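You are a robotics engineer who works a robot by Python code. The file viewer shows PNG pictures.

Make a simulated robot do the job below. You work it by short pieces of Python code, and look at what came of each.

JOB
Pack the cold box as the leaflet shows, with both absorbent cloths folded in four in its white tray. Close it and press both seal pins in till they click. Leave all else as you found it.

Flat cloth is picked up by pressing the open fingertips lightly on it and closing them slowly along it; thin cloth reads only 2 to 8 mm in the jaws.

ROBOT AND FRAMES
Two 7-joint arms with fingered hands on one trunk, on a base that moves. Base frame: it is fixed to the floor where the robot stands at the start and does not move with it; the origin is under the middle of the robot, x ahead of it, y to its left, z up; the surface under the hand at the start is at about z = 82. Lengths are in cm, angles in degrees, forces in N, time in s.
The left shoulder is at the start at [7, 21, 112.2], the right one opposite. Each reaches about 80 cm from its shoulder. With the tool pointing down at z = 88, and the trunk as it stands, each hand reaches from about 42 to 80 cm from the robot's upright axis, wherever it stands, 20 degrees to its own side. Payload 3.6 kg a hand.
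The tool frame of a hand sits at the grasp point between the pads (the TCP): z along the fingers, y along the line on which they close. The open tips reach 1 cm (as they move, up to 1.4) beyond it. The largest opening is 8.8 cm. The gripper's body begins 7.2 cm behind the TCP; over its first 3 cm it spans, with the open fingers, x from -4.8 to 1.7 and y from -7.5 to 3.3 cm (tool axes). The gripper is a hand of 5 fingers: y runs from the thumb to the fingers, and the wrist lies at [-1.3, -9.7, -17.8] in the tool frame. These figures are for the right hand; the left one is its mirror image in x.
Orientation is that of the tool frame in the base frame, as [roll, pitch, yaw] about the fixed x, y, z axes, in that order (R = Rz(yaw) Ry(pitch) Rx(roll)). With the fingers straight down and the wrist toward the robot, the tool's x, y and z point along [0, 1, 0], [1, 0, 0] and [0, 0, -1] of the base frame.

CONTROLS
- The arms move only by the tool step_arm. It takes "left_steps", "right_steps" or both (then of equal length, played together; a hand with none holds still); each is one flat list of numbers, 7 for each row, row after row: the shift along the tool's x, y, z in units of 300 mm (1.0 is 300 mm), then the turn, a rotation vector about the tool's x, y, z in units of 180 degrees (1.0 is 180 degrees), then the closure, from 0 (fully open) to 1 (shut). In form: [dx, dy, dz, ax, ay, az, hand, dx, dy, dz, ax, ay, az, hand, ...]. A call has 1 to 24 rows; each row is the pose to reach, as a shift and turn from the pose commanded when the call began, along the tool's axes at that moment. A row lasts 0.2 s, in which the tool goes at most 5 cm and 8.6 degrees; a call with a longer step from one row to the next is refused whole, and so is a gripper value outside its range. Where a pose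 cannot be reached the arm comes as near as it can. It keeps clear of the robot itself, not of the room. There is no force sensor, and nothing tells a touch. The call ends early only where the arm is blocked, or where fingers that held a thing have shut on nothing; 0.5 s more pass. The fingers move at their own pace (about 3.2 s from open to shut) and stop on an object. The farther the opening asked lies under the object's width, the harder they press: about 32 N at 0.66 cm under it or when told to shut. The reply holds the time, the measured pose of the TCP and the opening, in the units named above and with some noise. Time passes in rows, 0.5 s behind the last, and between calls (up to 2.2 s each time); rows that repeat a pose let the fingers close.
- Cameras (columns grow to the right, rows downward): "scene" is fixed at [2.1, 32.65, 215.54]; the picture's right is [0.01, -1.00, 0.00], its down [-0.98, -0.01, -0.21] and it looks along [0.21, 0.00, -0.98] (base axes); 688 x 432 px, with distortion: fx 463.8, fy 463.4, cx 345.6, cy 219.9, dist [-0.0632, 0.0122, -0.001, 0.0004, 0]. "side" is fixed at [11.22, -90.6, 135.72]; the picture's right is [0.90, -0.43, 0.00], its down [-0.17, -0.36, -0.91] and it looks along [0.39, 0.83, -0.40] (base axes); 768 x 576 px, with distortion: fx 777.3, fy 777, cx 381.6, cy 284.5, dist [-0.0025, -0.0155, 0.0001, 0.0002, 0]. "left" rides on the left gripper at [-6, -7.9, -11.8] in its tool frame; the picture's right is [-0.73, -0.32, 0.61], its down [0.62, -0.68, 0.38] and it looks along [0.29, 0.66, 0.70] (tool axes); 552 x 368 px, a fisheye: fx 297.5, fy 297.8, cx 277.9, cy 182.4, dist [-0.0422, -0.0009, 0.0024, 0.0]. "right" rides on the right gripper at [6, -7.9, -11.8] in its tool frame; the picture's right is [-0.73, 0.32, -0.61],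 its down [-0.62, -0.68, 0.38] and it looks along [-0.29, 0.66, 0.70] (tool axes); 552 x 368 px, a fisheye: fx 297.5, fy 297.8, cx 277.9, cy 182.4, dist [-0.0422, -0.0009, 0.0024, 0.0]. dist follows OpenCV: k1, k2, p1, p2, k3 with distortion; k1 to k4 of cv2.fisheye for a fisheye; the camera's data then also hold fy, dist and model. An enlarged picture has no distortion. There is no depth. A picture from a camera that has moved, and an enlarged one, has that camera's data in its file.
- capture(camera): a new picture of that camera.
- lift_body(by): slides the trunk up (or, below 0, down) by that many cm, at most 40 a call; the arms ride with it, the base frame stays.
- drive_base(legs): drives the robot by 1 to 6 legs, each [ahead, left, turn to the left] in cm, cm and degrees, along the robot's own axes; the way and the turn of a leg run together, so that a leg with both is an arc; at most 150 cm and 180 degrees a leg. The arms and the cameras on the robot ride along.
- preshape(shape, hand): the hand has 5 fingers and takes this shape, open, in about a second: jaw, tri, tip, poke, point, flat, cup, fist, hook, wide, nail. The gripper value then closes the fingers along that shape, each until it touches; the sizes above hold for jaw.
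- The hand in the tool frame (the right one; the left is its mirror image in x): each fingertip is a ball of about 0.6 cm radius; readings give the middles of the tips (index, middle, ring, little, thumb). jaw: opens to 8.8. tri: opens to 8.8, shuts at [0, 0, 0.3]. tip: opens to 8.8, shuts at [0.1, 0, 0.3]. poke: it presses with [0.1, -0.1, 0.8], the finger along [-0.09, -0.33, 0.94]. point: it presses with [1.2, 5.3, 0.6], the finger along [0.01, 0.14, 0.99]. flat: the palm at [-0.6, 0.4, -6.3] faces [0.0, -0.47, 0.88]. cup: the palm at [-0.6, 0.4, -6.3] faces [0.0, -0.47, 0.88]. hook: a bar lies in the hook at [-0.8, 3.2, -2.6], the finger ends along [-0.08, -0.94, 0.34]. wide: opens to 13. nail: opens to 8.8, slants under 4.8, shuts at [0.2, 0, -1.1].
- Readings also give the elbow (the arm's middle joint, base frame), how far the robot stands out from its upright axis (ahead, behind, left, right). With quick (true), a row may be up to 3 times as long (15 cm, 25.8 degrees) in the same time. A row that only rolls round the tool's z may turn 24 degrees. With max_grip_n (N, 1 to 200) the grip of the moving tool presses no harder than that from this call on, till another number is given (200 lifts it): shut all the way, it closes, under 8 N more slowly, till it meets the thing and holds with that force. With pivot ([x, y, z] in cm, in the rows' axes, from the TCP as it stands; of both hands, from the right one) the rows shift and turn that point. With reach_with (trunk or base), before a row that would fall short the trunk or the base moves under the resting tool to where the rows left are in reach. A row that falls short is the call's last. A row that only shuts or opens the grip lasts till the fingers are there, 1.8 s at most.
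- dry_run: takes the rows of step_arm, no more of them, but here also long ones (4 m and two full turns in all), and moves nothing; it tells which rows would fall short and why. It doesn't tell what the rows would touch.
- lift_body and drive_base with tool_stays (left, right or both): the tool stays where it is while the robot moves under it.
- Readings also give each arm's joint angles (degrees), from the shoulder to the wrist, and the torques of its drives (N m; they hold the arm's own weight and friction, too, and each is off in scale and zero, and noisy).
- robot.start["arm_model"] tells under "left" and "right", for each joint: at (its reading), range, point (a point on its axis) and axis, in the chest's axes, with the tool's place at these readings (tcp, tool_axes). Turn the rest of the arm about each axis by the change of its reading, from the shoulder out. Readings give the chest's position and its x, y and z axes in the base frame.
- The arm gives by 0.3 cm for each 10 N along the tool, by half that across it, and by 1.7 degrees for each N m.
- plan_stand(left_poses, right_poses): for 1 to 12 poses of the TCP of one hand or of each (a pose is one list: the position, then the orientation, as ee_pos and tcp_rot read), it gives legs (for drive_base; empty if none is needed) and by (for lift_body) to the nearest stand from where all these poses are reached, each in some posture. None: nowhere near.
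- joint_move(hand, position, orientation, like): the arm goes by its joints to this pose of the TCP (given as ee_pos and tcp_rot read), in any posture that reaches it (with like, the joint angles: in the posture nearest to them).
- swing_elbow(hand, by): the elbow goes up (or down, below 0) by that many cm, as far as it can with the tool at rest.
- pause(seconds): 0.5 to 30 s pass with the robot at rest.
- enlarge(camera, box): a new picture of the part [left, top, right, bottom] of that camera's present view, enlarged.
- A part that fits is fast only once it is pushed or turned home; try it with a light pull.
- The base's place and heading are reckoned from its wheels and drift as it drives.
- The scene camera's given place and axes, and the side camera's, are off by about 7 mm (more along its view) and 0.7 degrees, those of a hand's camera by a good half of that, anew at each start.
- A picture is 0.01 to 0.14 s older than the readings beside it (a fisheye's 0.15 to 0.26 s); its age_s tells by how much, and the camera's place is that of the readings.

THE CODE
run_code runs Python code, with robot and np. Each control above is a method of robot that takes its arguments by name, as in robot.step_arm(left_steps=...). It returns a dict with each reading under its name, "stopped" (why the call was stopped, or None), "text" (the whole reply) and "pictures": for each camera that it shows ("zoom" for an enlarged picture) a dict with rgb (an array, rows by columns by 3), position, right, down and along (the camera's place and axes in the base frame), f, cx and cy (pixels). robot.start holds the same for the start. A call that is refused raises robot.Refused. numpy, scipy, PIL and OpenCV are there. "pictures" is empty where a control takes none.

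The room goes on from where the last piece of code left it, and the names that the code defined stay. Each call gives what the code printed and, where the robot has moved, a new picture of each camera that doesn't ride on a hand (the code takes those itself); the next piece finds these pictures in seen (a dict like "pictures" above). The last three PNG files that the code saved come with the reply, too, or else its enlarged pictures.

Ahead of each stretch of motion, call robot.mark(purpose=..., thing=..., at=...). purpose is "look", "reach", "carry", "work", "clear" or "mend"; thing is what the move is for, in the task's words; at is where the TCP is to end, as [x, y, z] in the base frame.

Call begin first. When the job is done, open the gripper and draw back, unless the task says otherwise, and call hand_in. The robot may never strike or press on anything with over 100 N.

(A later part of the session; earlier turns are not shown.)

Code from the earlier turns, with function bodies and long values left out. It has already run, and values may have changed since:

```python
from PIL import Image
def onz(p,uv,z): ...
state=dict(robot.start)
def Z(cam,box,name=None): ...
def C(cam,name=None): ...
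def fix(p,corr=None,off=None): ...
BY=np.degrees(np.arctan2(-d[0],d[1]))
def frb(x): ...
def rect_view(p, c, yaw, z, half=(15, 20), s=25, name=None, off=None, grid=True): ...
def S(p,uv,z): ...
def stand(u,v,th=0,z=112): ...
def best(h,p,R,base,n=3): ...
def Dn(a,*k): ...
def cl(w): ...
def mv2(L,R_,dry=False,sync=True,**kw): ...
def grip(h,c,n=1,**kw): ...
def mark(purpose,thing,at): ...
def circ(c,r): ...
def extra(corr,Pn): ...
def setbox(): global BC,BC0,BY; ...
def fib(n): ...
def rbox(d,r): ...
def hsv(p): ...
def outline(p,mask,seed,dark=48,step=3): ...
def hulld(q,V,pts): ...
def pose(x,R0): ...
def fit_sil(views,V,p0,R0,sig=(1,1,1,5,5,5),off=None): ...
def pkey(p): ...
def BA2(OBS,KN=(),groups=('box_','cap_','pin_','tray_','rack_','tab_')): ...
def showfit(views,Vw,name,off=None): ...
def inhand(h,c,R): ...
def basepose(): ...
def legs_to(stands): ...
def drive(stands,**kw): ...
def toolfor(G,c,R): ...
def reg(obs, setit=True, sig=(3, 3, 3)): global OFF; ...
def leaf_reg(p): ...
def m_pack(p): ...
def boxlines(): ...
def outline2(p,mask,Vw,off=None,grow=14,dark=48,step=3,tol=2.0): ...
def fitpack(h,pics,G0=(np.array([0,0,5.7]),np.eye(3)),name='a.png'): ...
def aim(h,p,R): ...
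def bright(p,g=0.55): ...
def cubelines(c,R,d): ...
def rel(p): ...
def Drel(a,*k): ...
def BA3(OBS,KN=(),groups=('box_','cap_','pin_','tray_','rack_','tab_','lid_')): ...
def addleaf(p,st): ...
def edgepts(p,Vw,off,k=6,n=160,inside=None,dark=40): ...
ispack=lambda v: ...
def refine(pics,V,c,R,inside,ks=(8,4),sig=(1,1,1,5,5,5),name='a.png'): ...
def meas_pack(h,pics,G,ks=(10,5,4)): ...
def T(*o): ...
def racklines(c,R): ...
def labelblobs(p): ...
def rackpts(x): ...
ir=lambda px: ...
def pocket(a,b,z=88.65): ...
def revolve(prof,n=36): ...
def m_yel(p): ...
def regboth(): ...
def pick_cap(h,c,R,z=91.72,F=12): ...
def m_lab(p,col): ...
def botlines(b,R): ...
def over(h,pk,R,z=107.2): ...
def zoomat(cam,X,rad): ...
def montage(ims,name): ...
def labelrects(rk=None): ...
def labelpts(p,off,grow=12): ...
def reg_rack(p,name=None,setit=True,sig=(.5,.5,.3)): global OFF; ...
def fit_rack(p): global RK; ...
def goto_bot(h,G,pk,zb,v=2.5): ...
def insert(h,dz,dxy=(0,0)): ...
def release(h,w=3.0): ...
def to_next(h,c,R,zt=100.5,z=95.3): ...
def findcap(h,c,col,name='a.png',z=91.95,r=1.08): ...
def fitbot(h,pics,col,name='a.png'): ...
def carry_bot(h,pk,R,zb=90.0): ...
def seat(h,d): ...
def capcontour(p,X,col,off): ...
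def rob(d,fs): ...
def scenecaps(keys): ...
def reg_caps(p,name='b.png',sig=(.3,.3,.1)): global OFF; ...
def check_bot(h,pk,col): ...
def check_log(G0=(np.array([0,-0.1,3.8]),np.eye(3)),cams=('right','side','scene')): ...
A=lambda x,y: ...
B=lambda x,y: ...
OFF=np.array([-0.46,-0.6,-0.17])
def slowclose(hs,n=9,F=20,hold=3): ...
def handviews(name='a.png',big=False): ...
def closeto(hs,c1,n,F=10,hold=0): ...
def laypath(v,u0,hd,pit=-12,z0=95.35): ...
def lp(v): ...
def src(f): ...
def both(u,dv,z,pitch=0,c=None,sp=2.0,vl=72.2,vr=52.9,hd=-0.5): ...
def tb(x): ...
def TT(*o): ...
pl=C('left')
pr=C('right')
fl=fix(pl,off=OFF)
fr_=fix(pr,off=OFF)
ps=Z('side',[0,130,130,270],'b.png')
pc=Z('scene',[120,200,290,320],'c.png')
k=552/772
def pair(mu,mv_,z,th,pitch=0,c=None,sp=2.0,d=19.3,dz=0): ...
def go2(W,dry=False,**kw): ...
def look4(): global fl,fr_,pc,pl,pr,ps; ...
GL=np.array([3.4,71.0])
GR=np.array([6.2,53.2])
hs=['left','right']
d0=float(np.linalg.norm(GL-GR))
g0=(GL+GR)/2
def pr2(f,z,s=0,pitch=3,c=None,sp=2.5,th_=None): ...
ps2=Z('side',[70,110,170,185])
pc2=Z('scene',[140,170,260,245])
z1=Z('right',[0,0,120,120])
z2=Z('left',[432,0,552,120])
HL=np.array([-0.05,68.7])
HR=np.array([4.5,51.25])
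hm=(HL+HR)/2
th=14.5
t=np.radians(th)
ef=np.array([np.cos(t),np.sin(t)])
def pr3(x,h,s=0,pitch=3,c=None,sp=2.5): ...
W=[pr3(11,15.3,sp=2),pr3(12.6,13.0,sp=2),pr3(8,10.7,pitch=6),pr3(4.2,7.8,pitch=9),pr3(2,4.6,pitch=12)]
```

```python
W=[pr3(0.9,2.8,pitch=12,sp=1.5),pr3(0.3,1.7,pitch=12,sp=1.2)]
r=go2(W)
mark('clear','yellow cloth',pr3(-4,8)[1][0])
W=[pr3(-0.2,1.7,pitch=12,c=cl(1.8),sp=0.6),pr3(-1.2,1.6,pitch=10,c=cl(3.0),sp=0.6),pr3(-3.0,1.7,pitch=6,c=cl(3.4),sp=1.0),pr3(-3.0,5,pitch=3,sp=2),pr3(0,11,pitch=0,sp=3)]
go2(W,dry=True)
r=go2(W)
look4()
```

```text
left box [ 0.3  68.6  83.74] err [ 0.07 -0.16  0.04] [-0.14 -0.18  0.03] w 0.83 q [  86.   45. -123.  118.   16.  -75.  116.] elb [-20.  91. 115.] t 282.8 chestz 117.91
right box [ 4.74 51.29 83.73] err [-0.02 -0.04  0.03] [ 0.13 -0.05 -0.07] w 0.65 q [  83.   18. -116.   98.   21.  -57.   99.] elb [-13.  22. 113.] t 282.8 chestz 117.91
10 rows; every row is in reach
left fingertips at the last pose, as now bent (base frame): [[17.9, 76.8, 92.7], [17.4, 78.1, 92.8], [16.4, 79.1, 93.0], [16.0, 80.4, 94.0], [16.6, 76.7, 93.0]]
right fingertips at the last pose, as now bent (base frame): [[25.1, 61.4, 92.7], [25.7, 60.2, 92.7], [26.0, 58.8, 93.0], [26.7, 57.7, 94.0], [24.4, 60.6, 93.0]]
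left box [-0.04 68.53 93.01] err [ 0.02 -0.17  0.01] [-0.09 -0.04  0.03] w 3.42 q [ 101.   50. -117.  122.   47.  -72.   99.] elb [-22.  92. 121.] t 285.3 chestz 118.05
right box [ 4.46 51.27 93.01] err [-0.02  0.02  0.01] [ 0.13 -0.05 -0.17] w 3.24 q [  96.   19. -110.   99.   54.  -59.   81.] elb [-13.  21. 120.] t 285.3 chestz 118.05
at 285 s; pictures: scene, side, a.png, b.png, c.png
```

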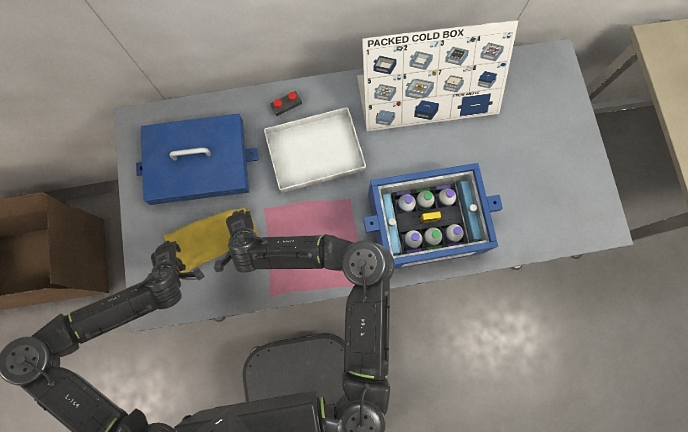

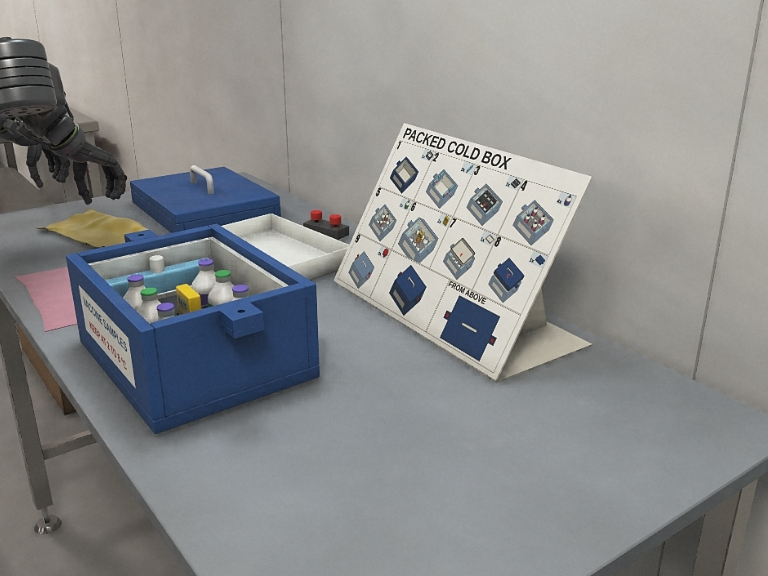

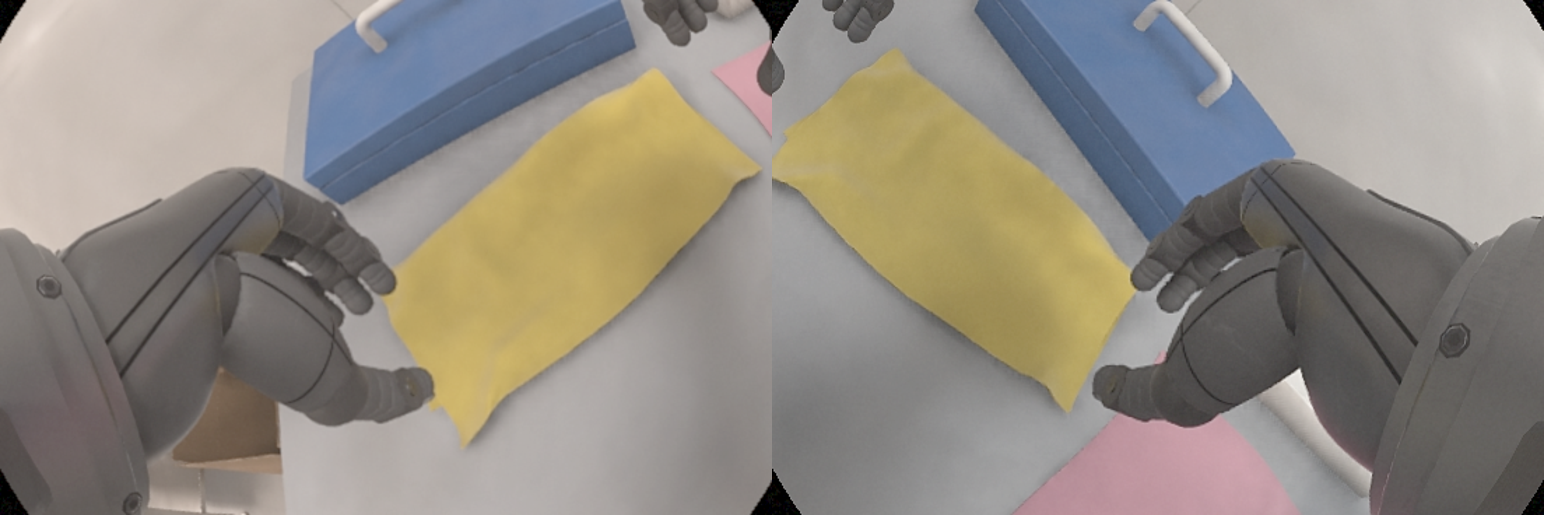

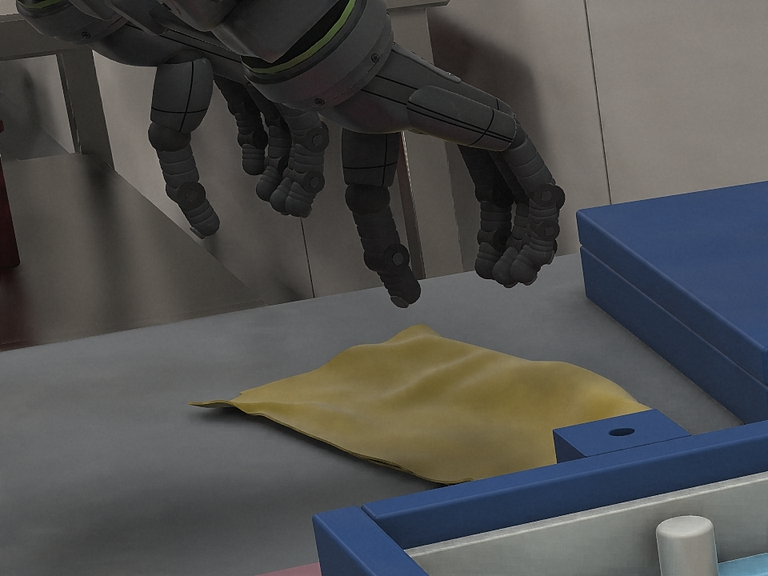

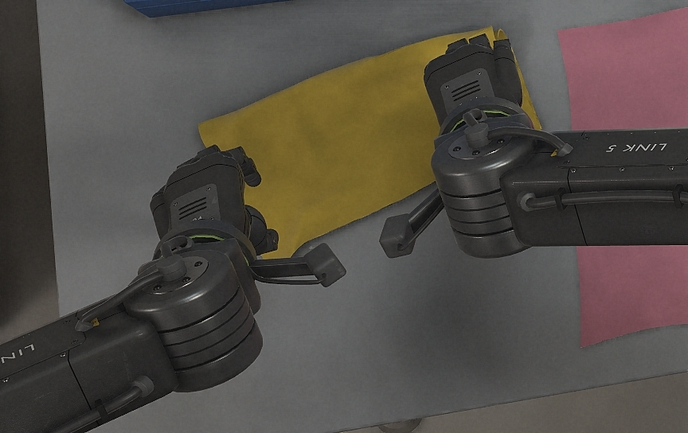

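```python
c0=frb([6,62,82.5])
a=rect_view(pl,c0,BY,82.6,(12,17),22,off=OFF); b=rect_view(pr,c0,BY,82.6,(12,17),22,off=OFF)
montage([a,b],'a.png')
z1=Z('left',[440,30,552,150]); z2=Z('right',[0,20,120,150])
z3=Z('right',[180,180,290,310])
montage([bright(z1)['rgb'],bright(z2)['rgb'],bright(z3)['rgb']],'b.png')
im=Image.open('b.png'); im.resize((1500,int(im.size[1]*1500/im.size[0]))).save('b.png')
```

```text
at 285 s; pictures: a.png, b.png
```

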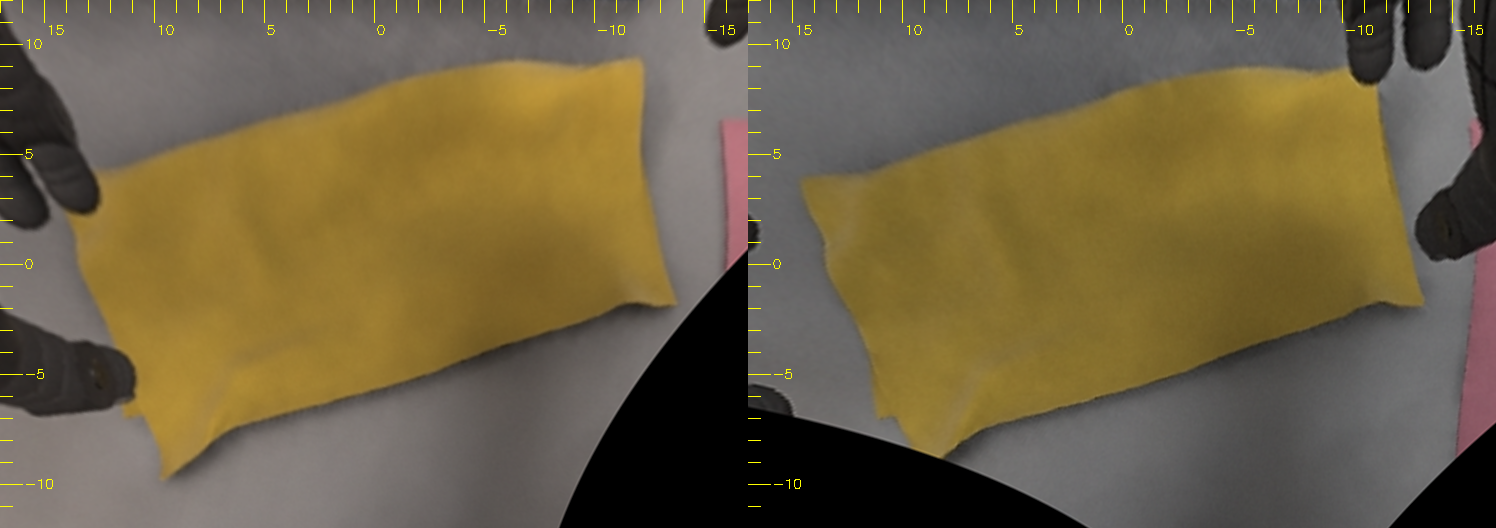

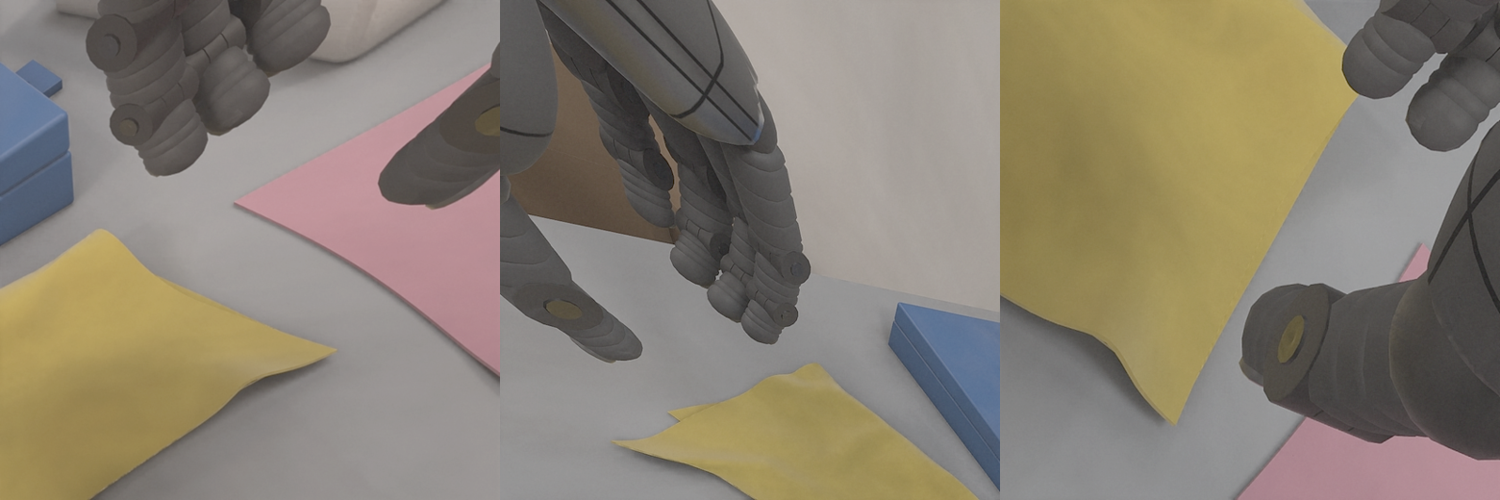

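```python
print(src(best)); print(basepose())
for st in [(-51,49.4,0,118),(-51,49.4,0,124),(-54,42,0,118),(-54,36,0,120)]:
    out=[]
    for h,v in (('left',45),('right',25.2)):
        out.append([round(float(best(h,frb([u,v,z]),Dn(-3,pt),st,1)[0])) for u,z,pt in [(-10.5,83,2),(-3,107,0),(14,94,3),(3,83.7,10)]])
    print(st,out)
```

```text
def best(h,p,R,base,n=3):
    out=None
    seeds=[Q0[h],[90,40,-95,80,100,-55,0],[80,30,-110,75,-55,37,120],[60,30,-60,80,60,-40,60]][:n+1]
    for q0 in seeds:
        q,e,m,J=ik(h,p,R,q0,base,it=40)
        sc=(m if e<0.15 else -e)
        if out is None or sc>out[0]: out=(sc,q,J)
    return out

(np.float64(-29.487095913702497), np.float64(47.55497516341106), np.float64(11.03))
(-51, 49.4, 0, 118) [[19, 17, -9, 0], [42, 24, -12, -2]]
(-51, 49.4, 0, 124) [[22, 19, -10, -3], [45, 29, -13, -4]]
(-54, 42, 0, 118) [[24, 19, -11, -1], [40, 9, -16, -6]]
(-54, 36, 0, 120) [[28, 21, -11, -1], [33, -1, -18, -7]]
at 285 s; pictures: none, as the robot has not moved
```

```python
for st in [(-51,49.4,0,118),(-51,49.4,0,124),(-54,42,0,118),(-54,36,0,120)]:
    out=[]
    for h,v in (('left',45),('right',25.2)):
        out.append([round(float(best(h,frb([u,v,z]),Dn(-3,pt),stand(*st),1)[0])) for u,z,pt in [(-10.5,83,2),(-3,107,0),(14,94,3),(3,83.7,10)]])
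    print(st,out)
c0=frb([-1,34,82.2])
pc=Z('scene',[250,185,380,310])
a=rect_view(pc,c0,BY,82.2,(17,17),22); b=rect_view(pr,c0,BY,82.2,(17,17),22,off=OFF)
montage([a,b],'a.png')
```

```text
(-51, 49.4, 0, 118) [[1, 19, 22, 10], [11, 10, 30, 28]]
(-51, 49.4, 0, 124) [[-1, 18, 24, 13], [20, 14, 35, 32]]
(-54, 42, 0, 118) [[2, 18, 25, 16], [10, 15, 28, 22]]
(-54, 36, 0, 120) [[6, 17, 28, 21], [5, 16, 27, 18]]
at 285 s; pictures: a.png
```

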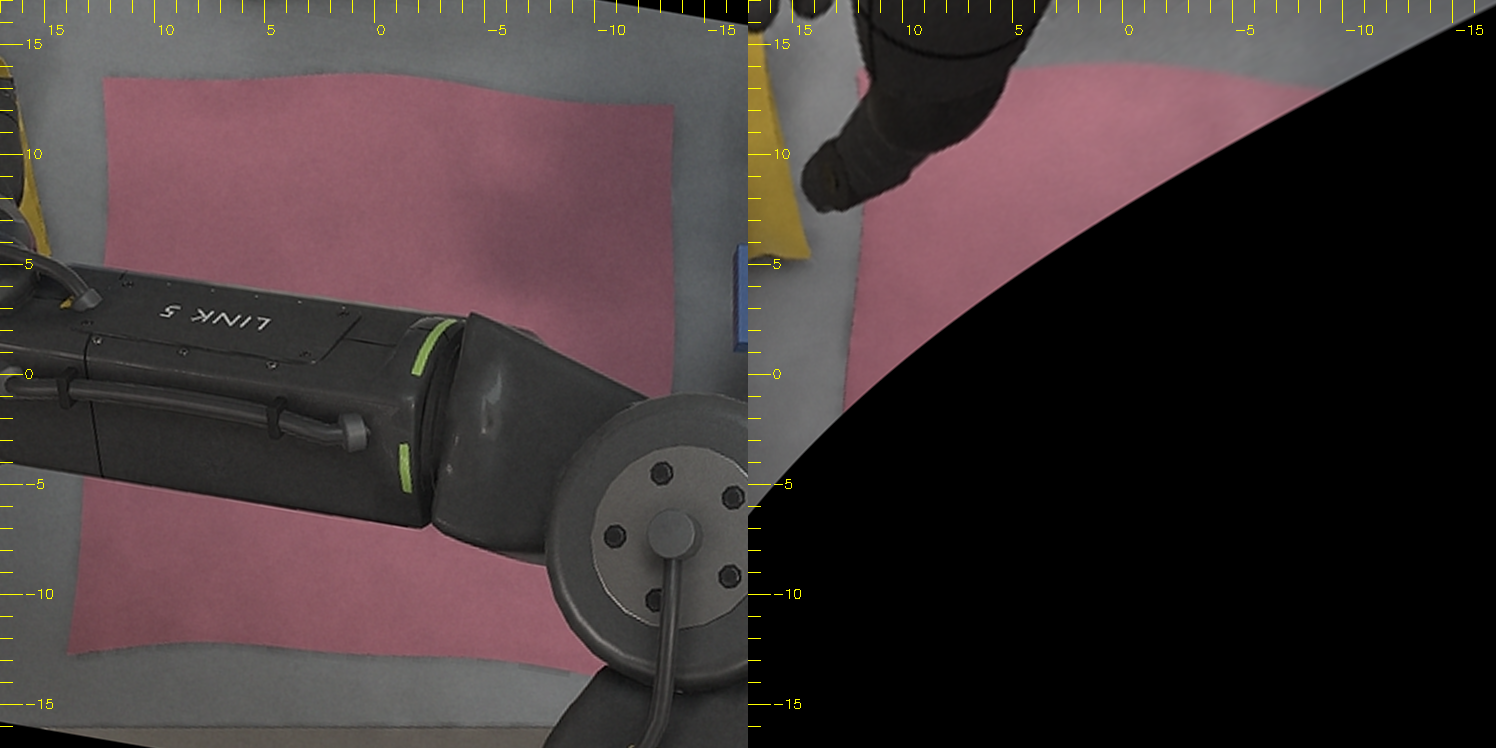

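```python
GL=np.array([-9.0,44.7]); GR=np.array([-9.95,25.2]); hd=-3
L=[(frb([-6,52,92]),Dn(4,1),cl(5.5),4),(frb([*GL,86]),Dn(hd,2),None,3),(frb([*GL,84.0]),Dn(hd,2),None,1.5)]
R_=[(frb([-5,33,92]),Dn(4,1),cl(5.5),4),(frb([*GR,86]),Dn(hd,2),None,3),(frb([*GR,84.0]),Dn(hd,2),None,1.5)]
r=mv2(L,R_,dry=True)
if 'every row' in r['text']:
    mark('reach','pink cloth',frb([*GR,82.85]))
    r=mv2(L,R_,max_grip_n=10)
    for h in hs: print(h,np.array(state[h+'_fingertips'])[[0,1,2,4]].tolist())
    look4()
```

```text
12 rows; every row is in reach
left fingertips at the last pose, as now bent (base frame): [[15.0, 51.4, 83.8], [14.8, 52.8, 83.8], [14.7, 54.2, 84.1], [14.6, 55.5, 85.1], [10.3, 51.3, 83.7]]
right fingertips at the last pose, as now bent (base frame): [[17.5, 33.2, 83.8], [17.6, 31.8, 83.7], [17.9, 30.4, 84.0], [18.2, 29.1, 85.1], [13.0, 32.1, 83.6]]
left box [-9.01 44.56 83.95] err [ 0.01 -0.14 -0.05] [0.2  0.03 0.23] w 5.44 q [  95.    2. -127.  114.   41.  -75.  129.] elb [-12.  69. 119.] t 289.2 chestz 117.97
right box [-9.93 25.17 83.98] err [ 0.03 -0.03 -0.02] [0.3  0.04 0.23] w 5.4 q [  85.   69. -125.  136.   15.  -63.   98.] elb [-29.   1. 115.] t 289.2 chestz 117.97
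left [[-0.54, 3.39, 0.35], [0.89, 3.38, 0.29], [2.34, 3.21, 0.1], [-0.02, -3.38, 0.29]]
right [[0.48, 3.31, 0.32], [-0.88, 3.43, 0.31], [-2.28, 3.3, 0.05], [-0.02, -3.41, 0.31]]
at 289 s; pictures: scene, side, a.png, b.png, c.png
```

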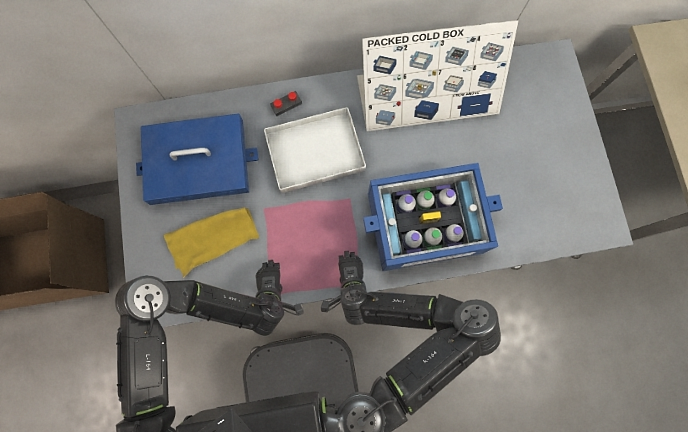

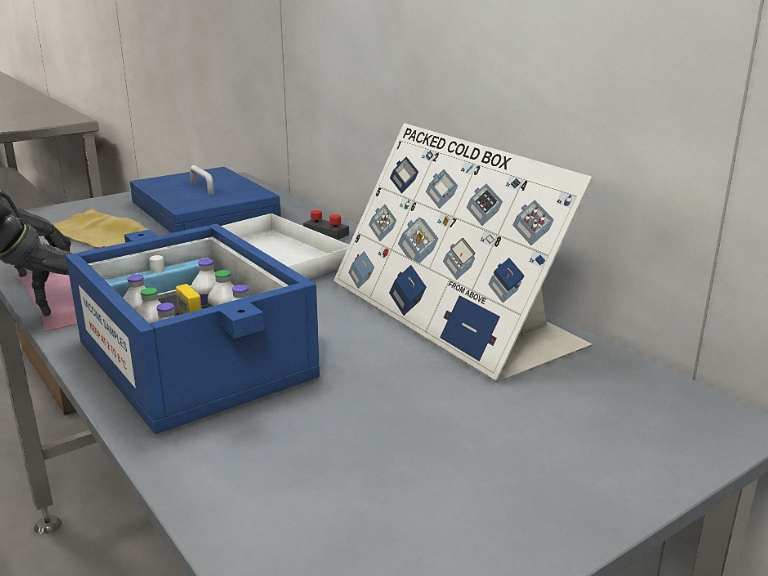

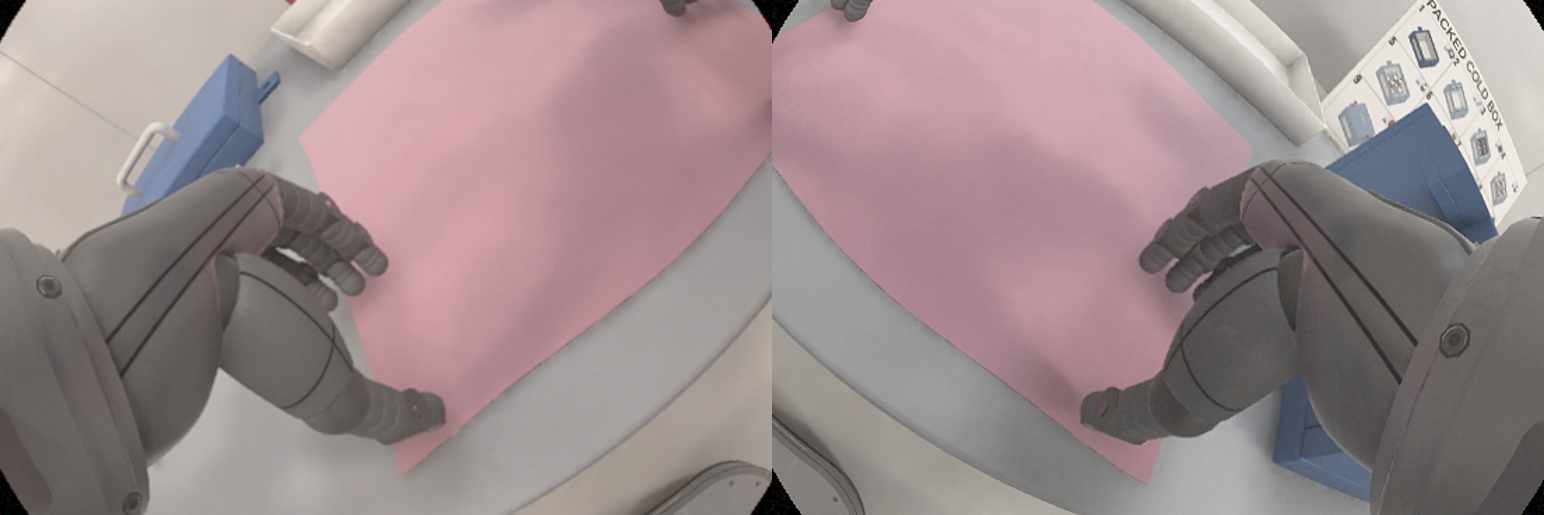

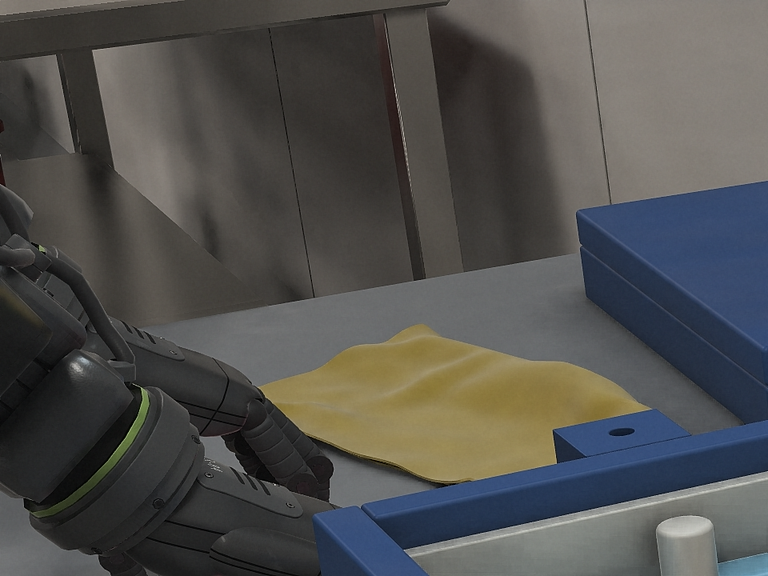

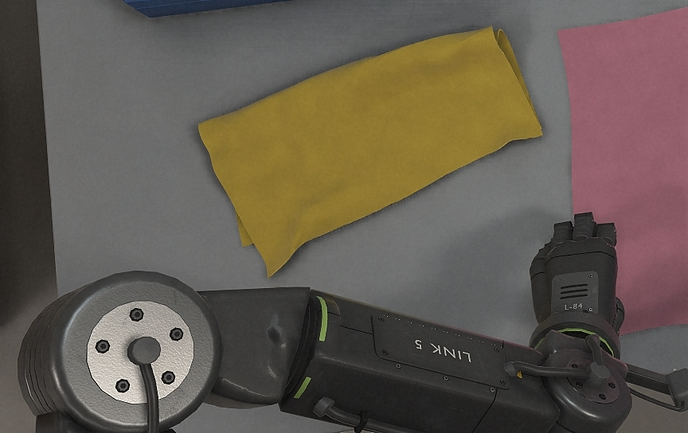

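```python
L=[(frb([*GL,82.85]),Dn(hd,0.7),None,0.7)]; R_=[(frb([*GR,82.85]),Dn(hd,0.7),None,0.7)]
r=mv2(L,R_)
r=closeto(hs,cl(1.8),3,F=10)
r=grip(hs,cl(0.3),max_grip_n=8)
for h in hs: print(h,np.array(state[h+'_fingertips'])[[0,1,2,4]].tolist())
def look4(sb=[0,130,130,270],cb=[120,200,290,320]):
    global pl,pr,fl,fr_,ps,pc
    pl=C('left'); pr=C('right')
    fl=fix(pl,off=OFF); fr_=fix(pr,off=OFF)
    montage([np.array(Image.fromarray(bright(pl)['rgb']).resize((772,515))),np.array(Image.fromarray(bright(pr)['rgb']).resize((772,515)))],'a.png')
    ps=Z('side',sb,'b.png')
    pc=Z('scene',cb,'c.png')
look4([0,220,160,340],[230,190,400,320])
```

```text
left box [-8.96 44.62 83.06] err [ 0.05 -0.07  0.21] [ 0.01 -0.1  -0.17] w 5.44 q [  94.    2. -128.  113.   40.  -73.  128.] elb [-12.  69. 118.] t 290.1 chestz 117.99
right box [-9.99 25.26 83.01] err [-0.05  0.05  0.16] [ 0.01 -0.1   0.23] w 5.36 q [  84.   68. -125.  134.   15.  -62.   98.] elb [-29.   1. 115.] t 290.1 chestz 117.99
left box [-8.93 44.61 82.92] err [ 0.08 -0.08  0.07] [ 0.03 -0.2  -0.07] w 1.58 q [  94.    2. -128.  113.   40.  -73.  128.] elb [-12.  69. 118.] t 292.3 chestz 117.97
right box [-9.96 25.21 82.87] err [-0.01  0.01  0.02] [ 0.04 -0.3   0.23] w 1.55 q [  84.   68. -125.  134.   15.  -62.   98.] elb [-29.   1. 115.] t 292.3 chestz 117.97
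left [[-0.48, 0.83, 0.16], [0.83, 1.18, 0.19], [2.35, 0.99, 0.06], [-0.06, -0.54, -0.01]]
right [[0.46, 0.85, 0.19], [-0.95, 1.17, 0.17], [-2.37, 0.96, -0.04], [0.08, -0.32, -0.13]]
left box [-8.92 44.62 82.98] err [ 0.09 -0.07  0.13] [ 0.03 -0.2  -0.07] w 0.94 q [  94.    2. -128.  113.   40.  -73.  128.] elb [-12.  69. 118.] t 293.2 chestz 117.97
right box [-9.97 25.22 82.9 ] err [-0.02  0.01  0.05] [ 0.04 -0.3   0.23] w 1.04 q [  84.   68. -125.  134.   15.  -62.   98.] elb [-29.   1. 115.] t 293.2 chestz 117.97
left [[-0.48, 0.66, 0.36], [0.89, 1.01, 0.3], [2.24, 0.55, 0.1], [-0.15, -0.6, 0.05]]
right [[0.47, 0.78, 0.21], [-0.93, 0.94, 0.25], [-2.34, 0.71, 0.09], [0.06, -0.47, 0.06]]
at 294 s; pictures: scene, side, a.png, b.png, c.png
```

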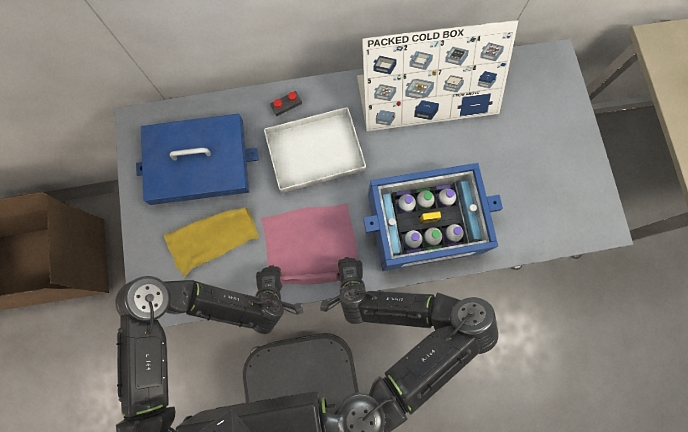

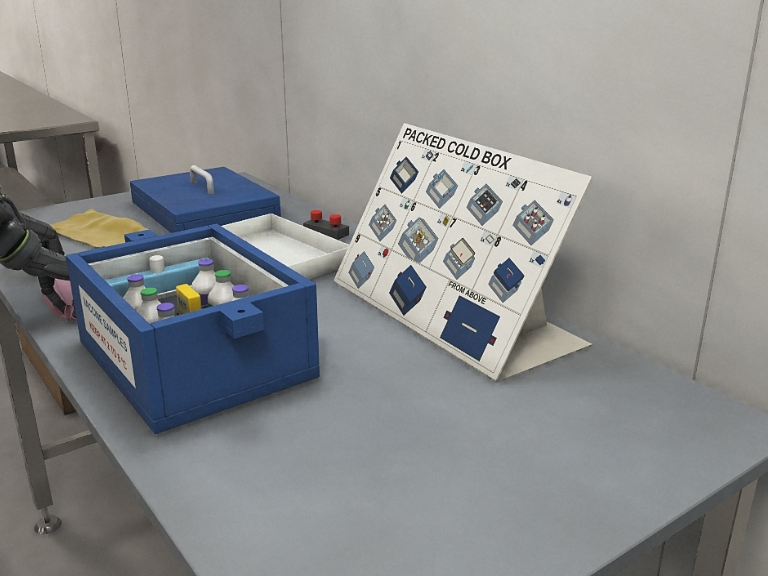

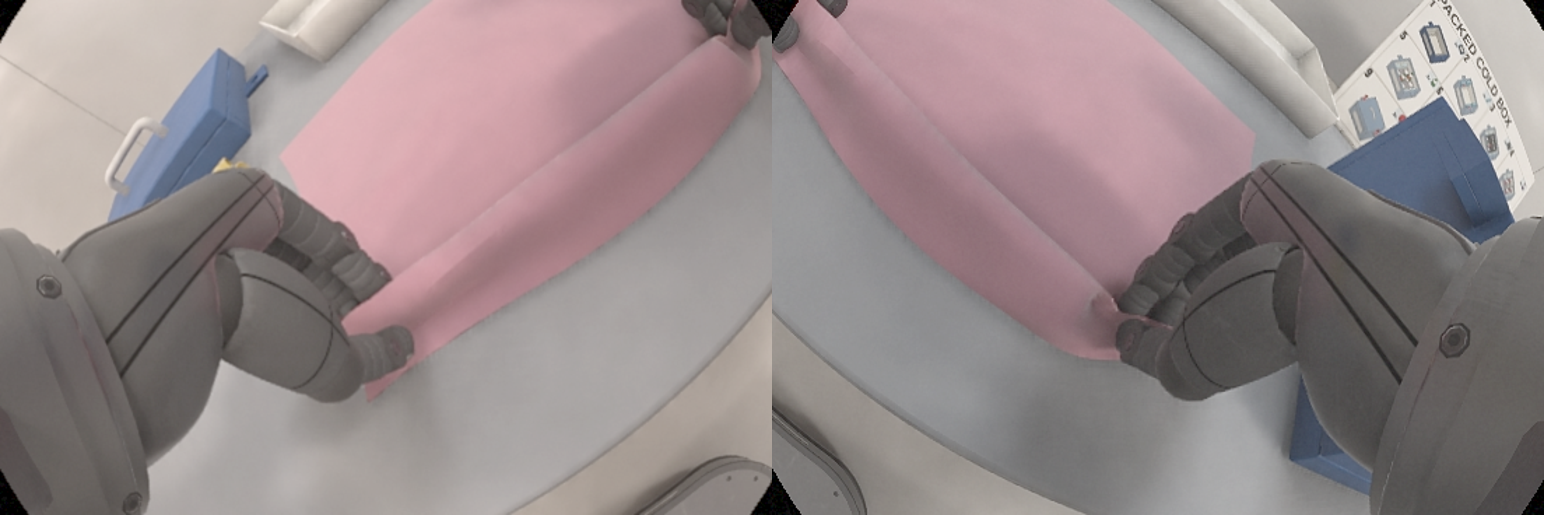

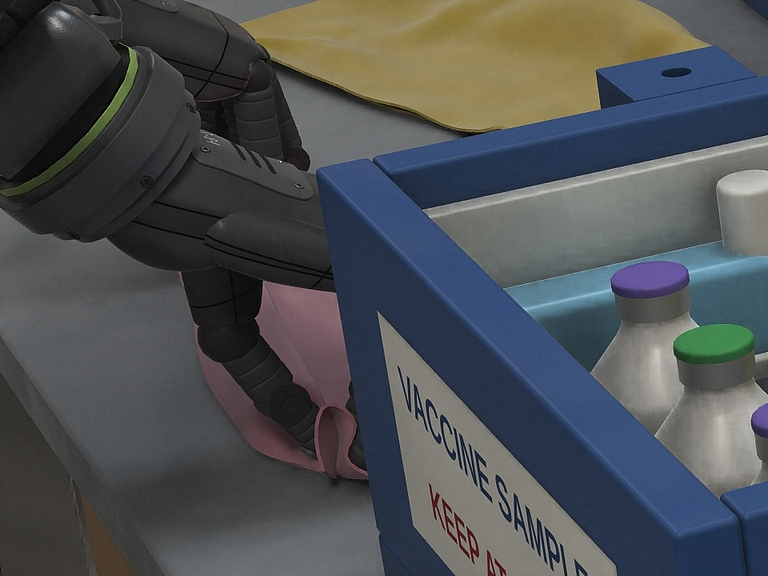

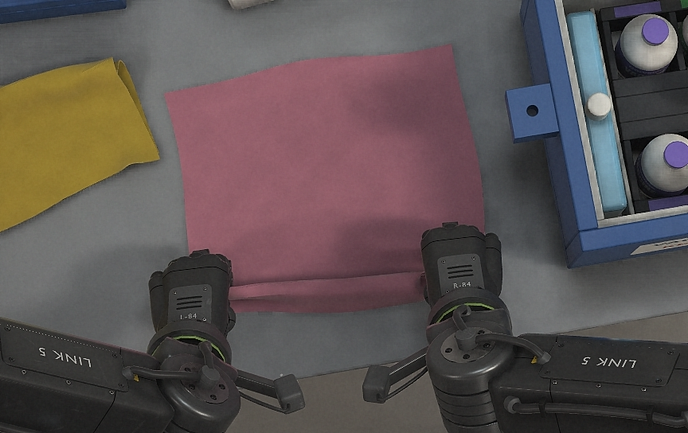

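```python
d0=float(np.linalg.norm(GL-GR)); g0=(GL+GR)/2; th=-2.8
def pr4(u,z,v=None,pitch=1,c=None,sp=2.5,th_=None):
    th_=th if th_ is None else th_
    a,b=pair(u,g0[1] if v is None else v,z,th_,pitch,c,sp,d=d0)
    return (a[0],Dn(th_,pitch),c,sp),(b[0],Dn(th_,pitch),c,sp)
W=[pr4(g0[0]+0.4,85,sp=1.3),pr4(-5,94,sp=3),pr4(-2,104.5,sp=3)]
mark('work','pink cloth',W[-1][1][0])
r=go2(W,dry=True)
if 'every row' in r['text']:
    r=go2(W)
    look4([0,100,200,300],[230,190,400,320])
```

```text
10 rows; every row is in reach
left fingertips at the last pose, as now bent (base frame): [[20.7, 52.6, 104.2], [20.6, 54.0, 104.3], [20.0, 55.3, 104.4], [19.9, 56.6, 105.5], [19.5, 52.8, 104.4]]
right fingertips at the last pose, as now bent (base frame): [[23.3, 34.3, 104.2], [23.5, 32.9, 104.2], [23.3, 31.5, 104.4], [23.6, 30.2, 105.5], [22.2, 33.8, 104.4]]
left box [ -1.51  44.54 104.53] err [ 0.05 -0.15  0.03] [-0.03  0.2  -0.27] w 0.68 q [ 118.   12. -110.  109.   72.  -70.   98.] elb [-15.  74. 132.] t 296.9 chestz 118.02
right box [ -2.48  25.11 104.5 ] err [ 0.01 -0.09  0.  ] [ 0.09  0.11 -0.07] w 0.58 q [ 111.   68. -105.  130.   64.  -73.   69.] elb [-29.   1. 122.] t 296.9 chestz 118.02
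at 298 s; pictures: scene, side, a.png, b.png, c.png
```

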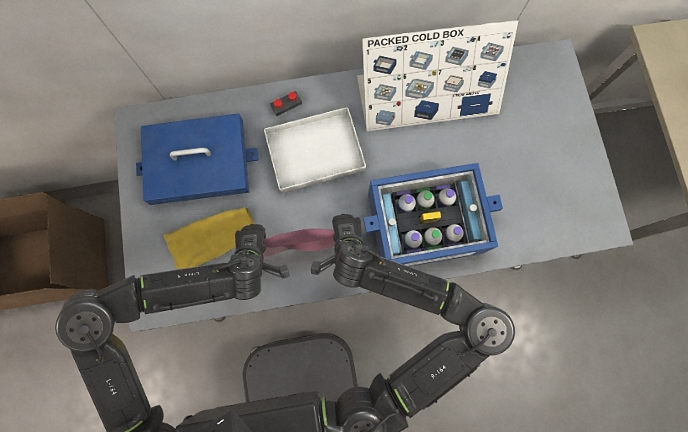

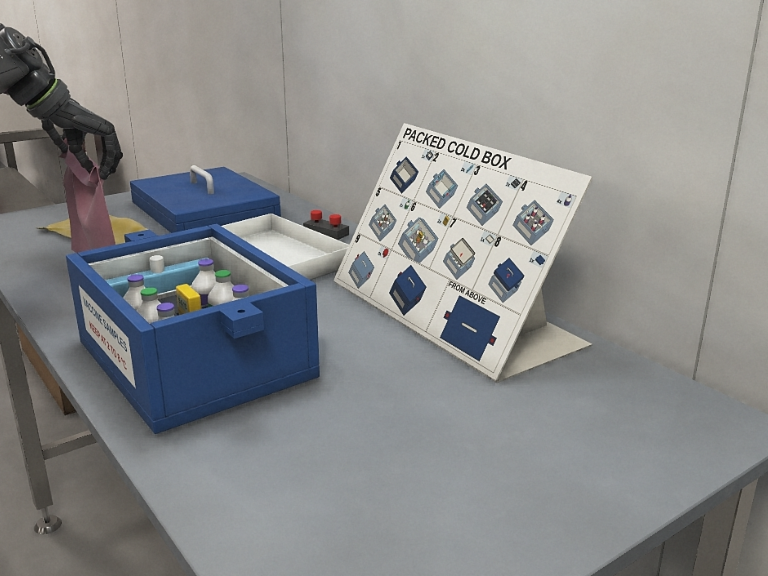

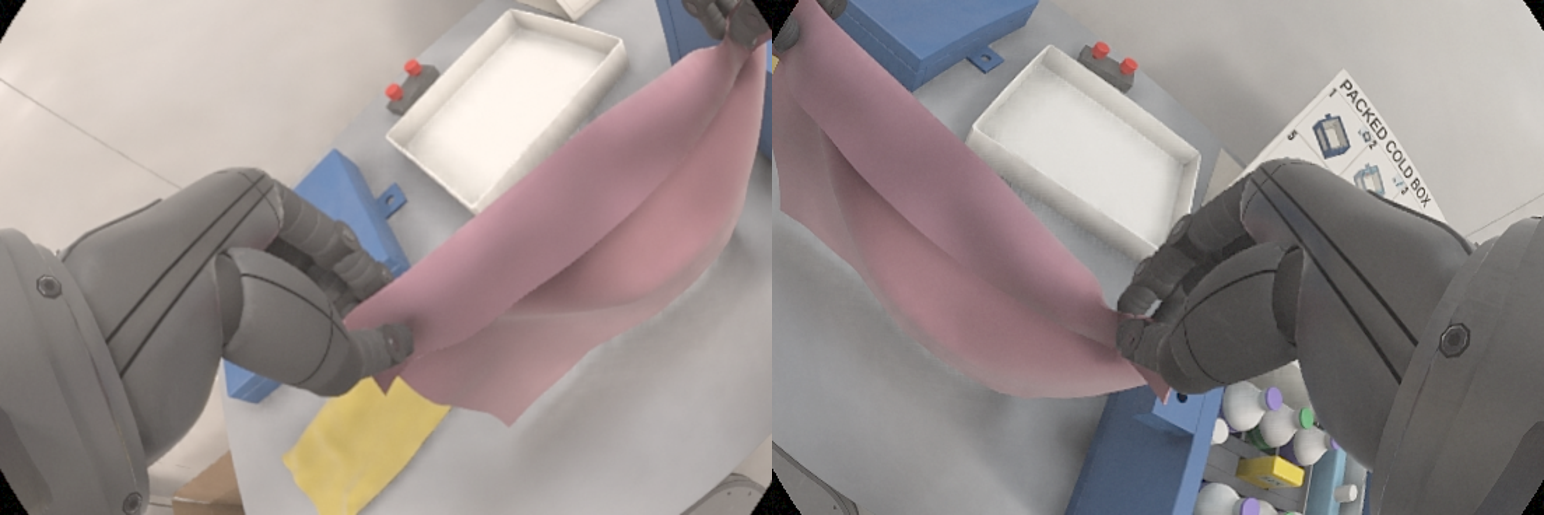

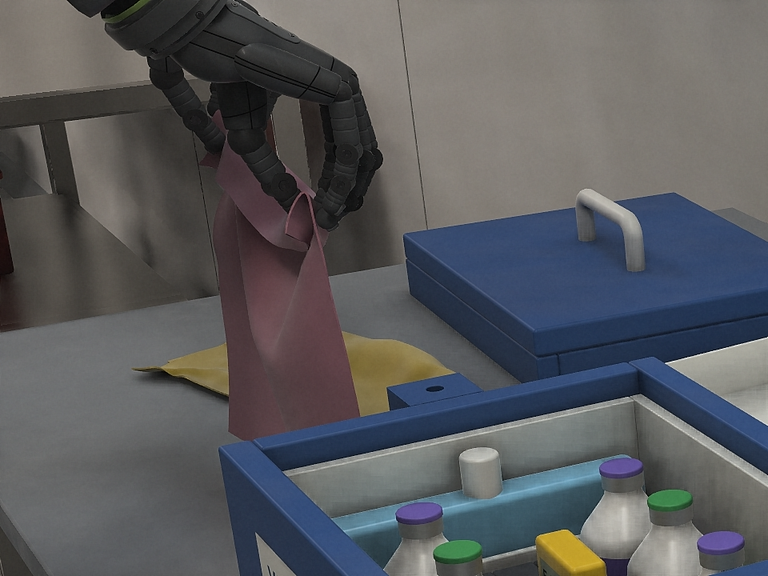

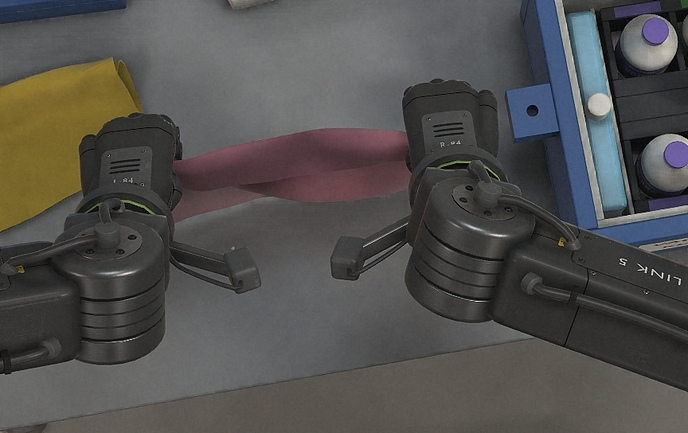

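```python
print('L corner',TT((pl,(510*k,427*k)),(ps,(229,431))))
z1=Z('left',[300,150,552,368]); z2=Z('right',[0,100,320,340])
montage([bright(z1)['rgb'],bright(z2)['rgb']],'a.png')
Z('side',[50,150,150,260],'b.png')
```

```text
L corner (array([-2.8, 48.4, 84.9]), array([0.61, 0.61]))
at 299 s; pictures: a.png, b.png
```

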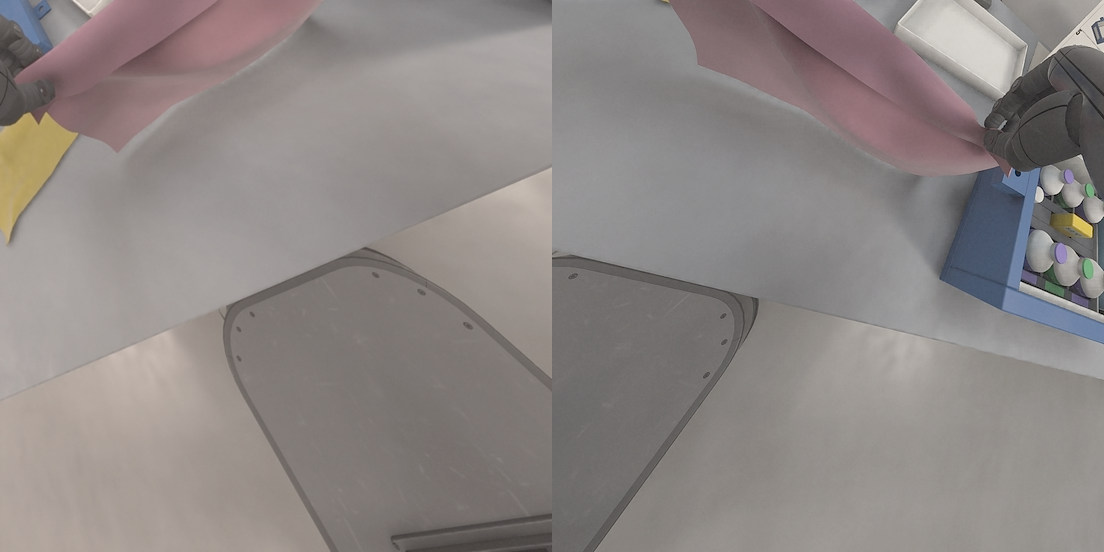

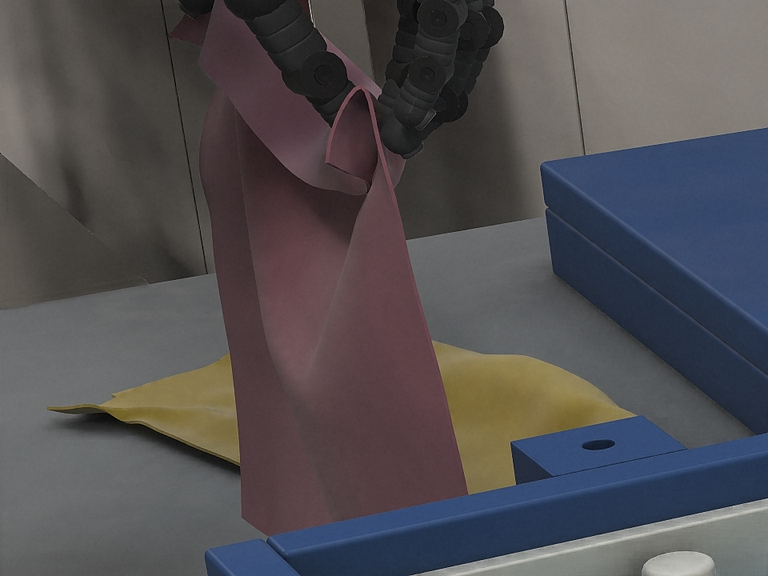

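```python
print('L corner',TT((pl,(510*k,427*k)),(z2,(698-552,65))))
def pr4(u,z,v=None,pitch=1,c=None,sp=2.5,th_=None,dz=0,d=None):
    th_=th if th_ is None else th_
    a,b=pair(u,g0[1] if v is None else v,z,th_,pitch,c,sp,d=d0 if d is None else d,dz=dz)
    return (a[0],Dn(th_,pitch),c,sp),(b[0],Dn(th_,pitch),c,sp)
W=[pr4(-1.5,106.9,dz=-2.6,sp=1.8,d=d0+0.3)]
r=go2(W)
look4([0,100,200,300],[230,190,400,320])
```

```text
L corner (array([-2.5, 48.2, 85.3]), array([0.21, 0.21]))
left box [ -1.    44.68 105.59] err [ 0.05 -0.16 -0.01] [-0.03  0.2  -0.27] w 0.68 q [ 119.   13. -110.  108.   74.  -70.   96.] elb [-16.  75. 132.] t 299.8 chestz 118.0
right box [ -2.06  24.96 108.17] err [-0.06 -0.11 -0.03] [-0.01  0.1   0.03] w 0.58 q [ 117.   67. -104.  127.   70.  -75.   66.] elb [-29.   1. 124.] t 299.8 chestz 118.0
at 300 s; pictures: scene, side, a.png, b.png, c.png
```

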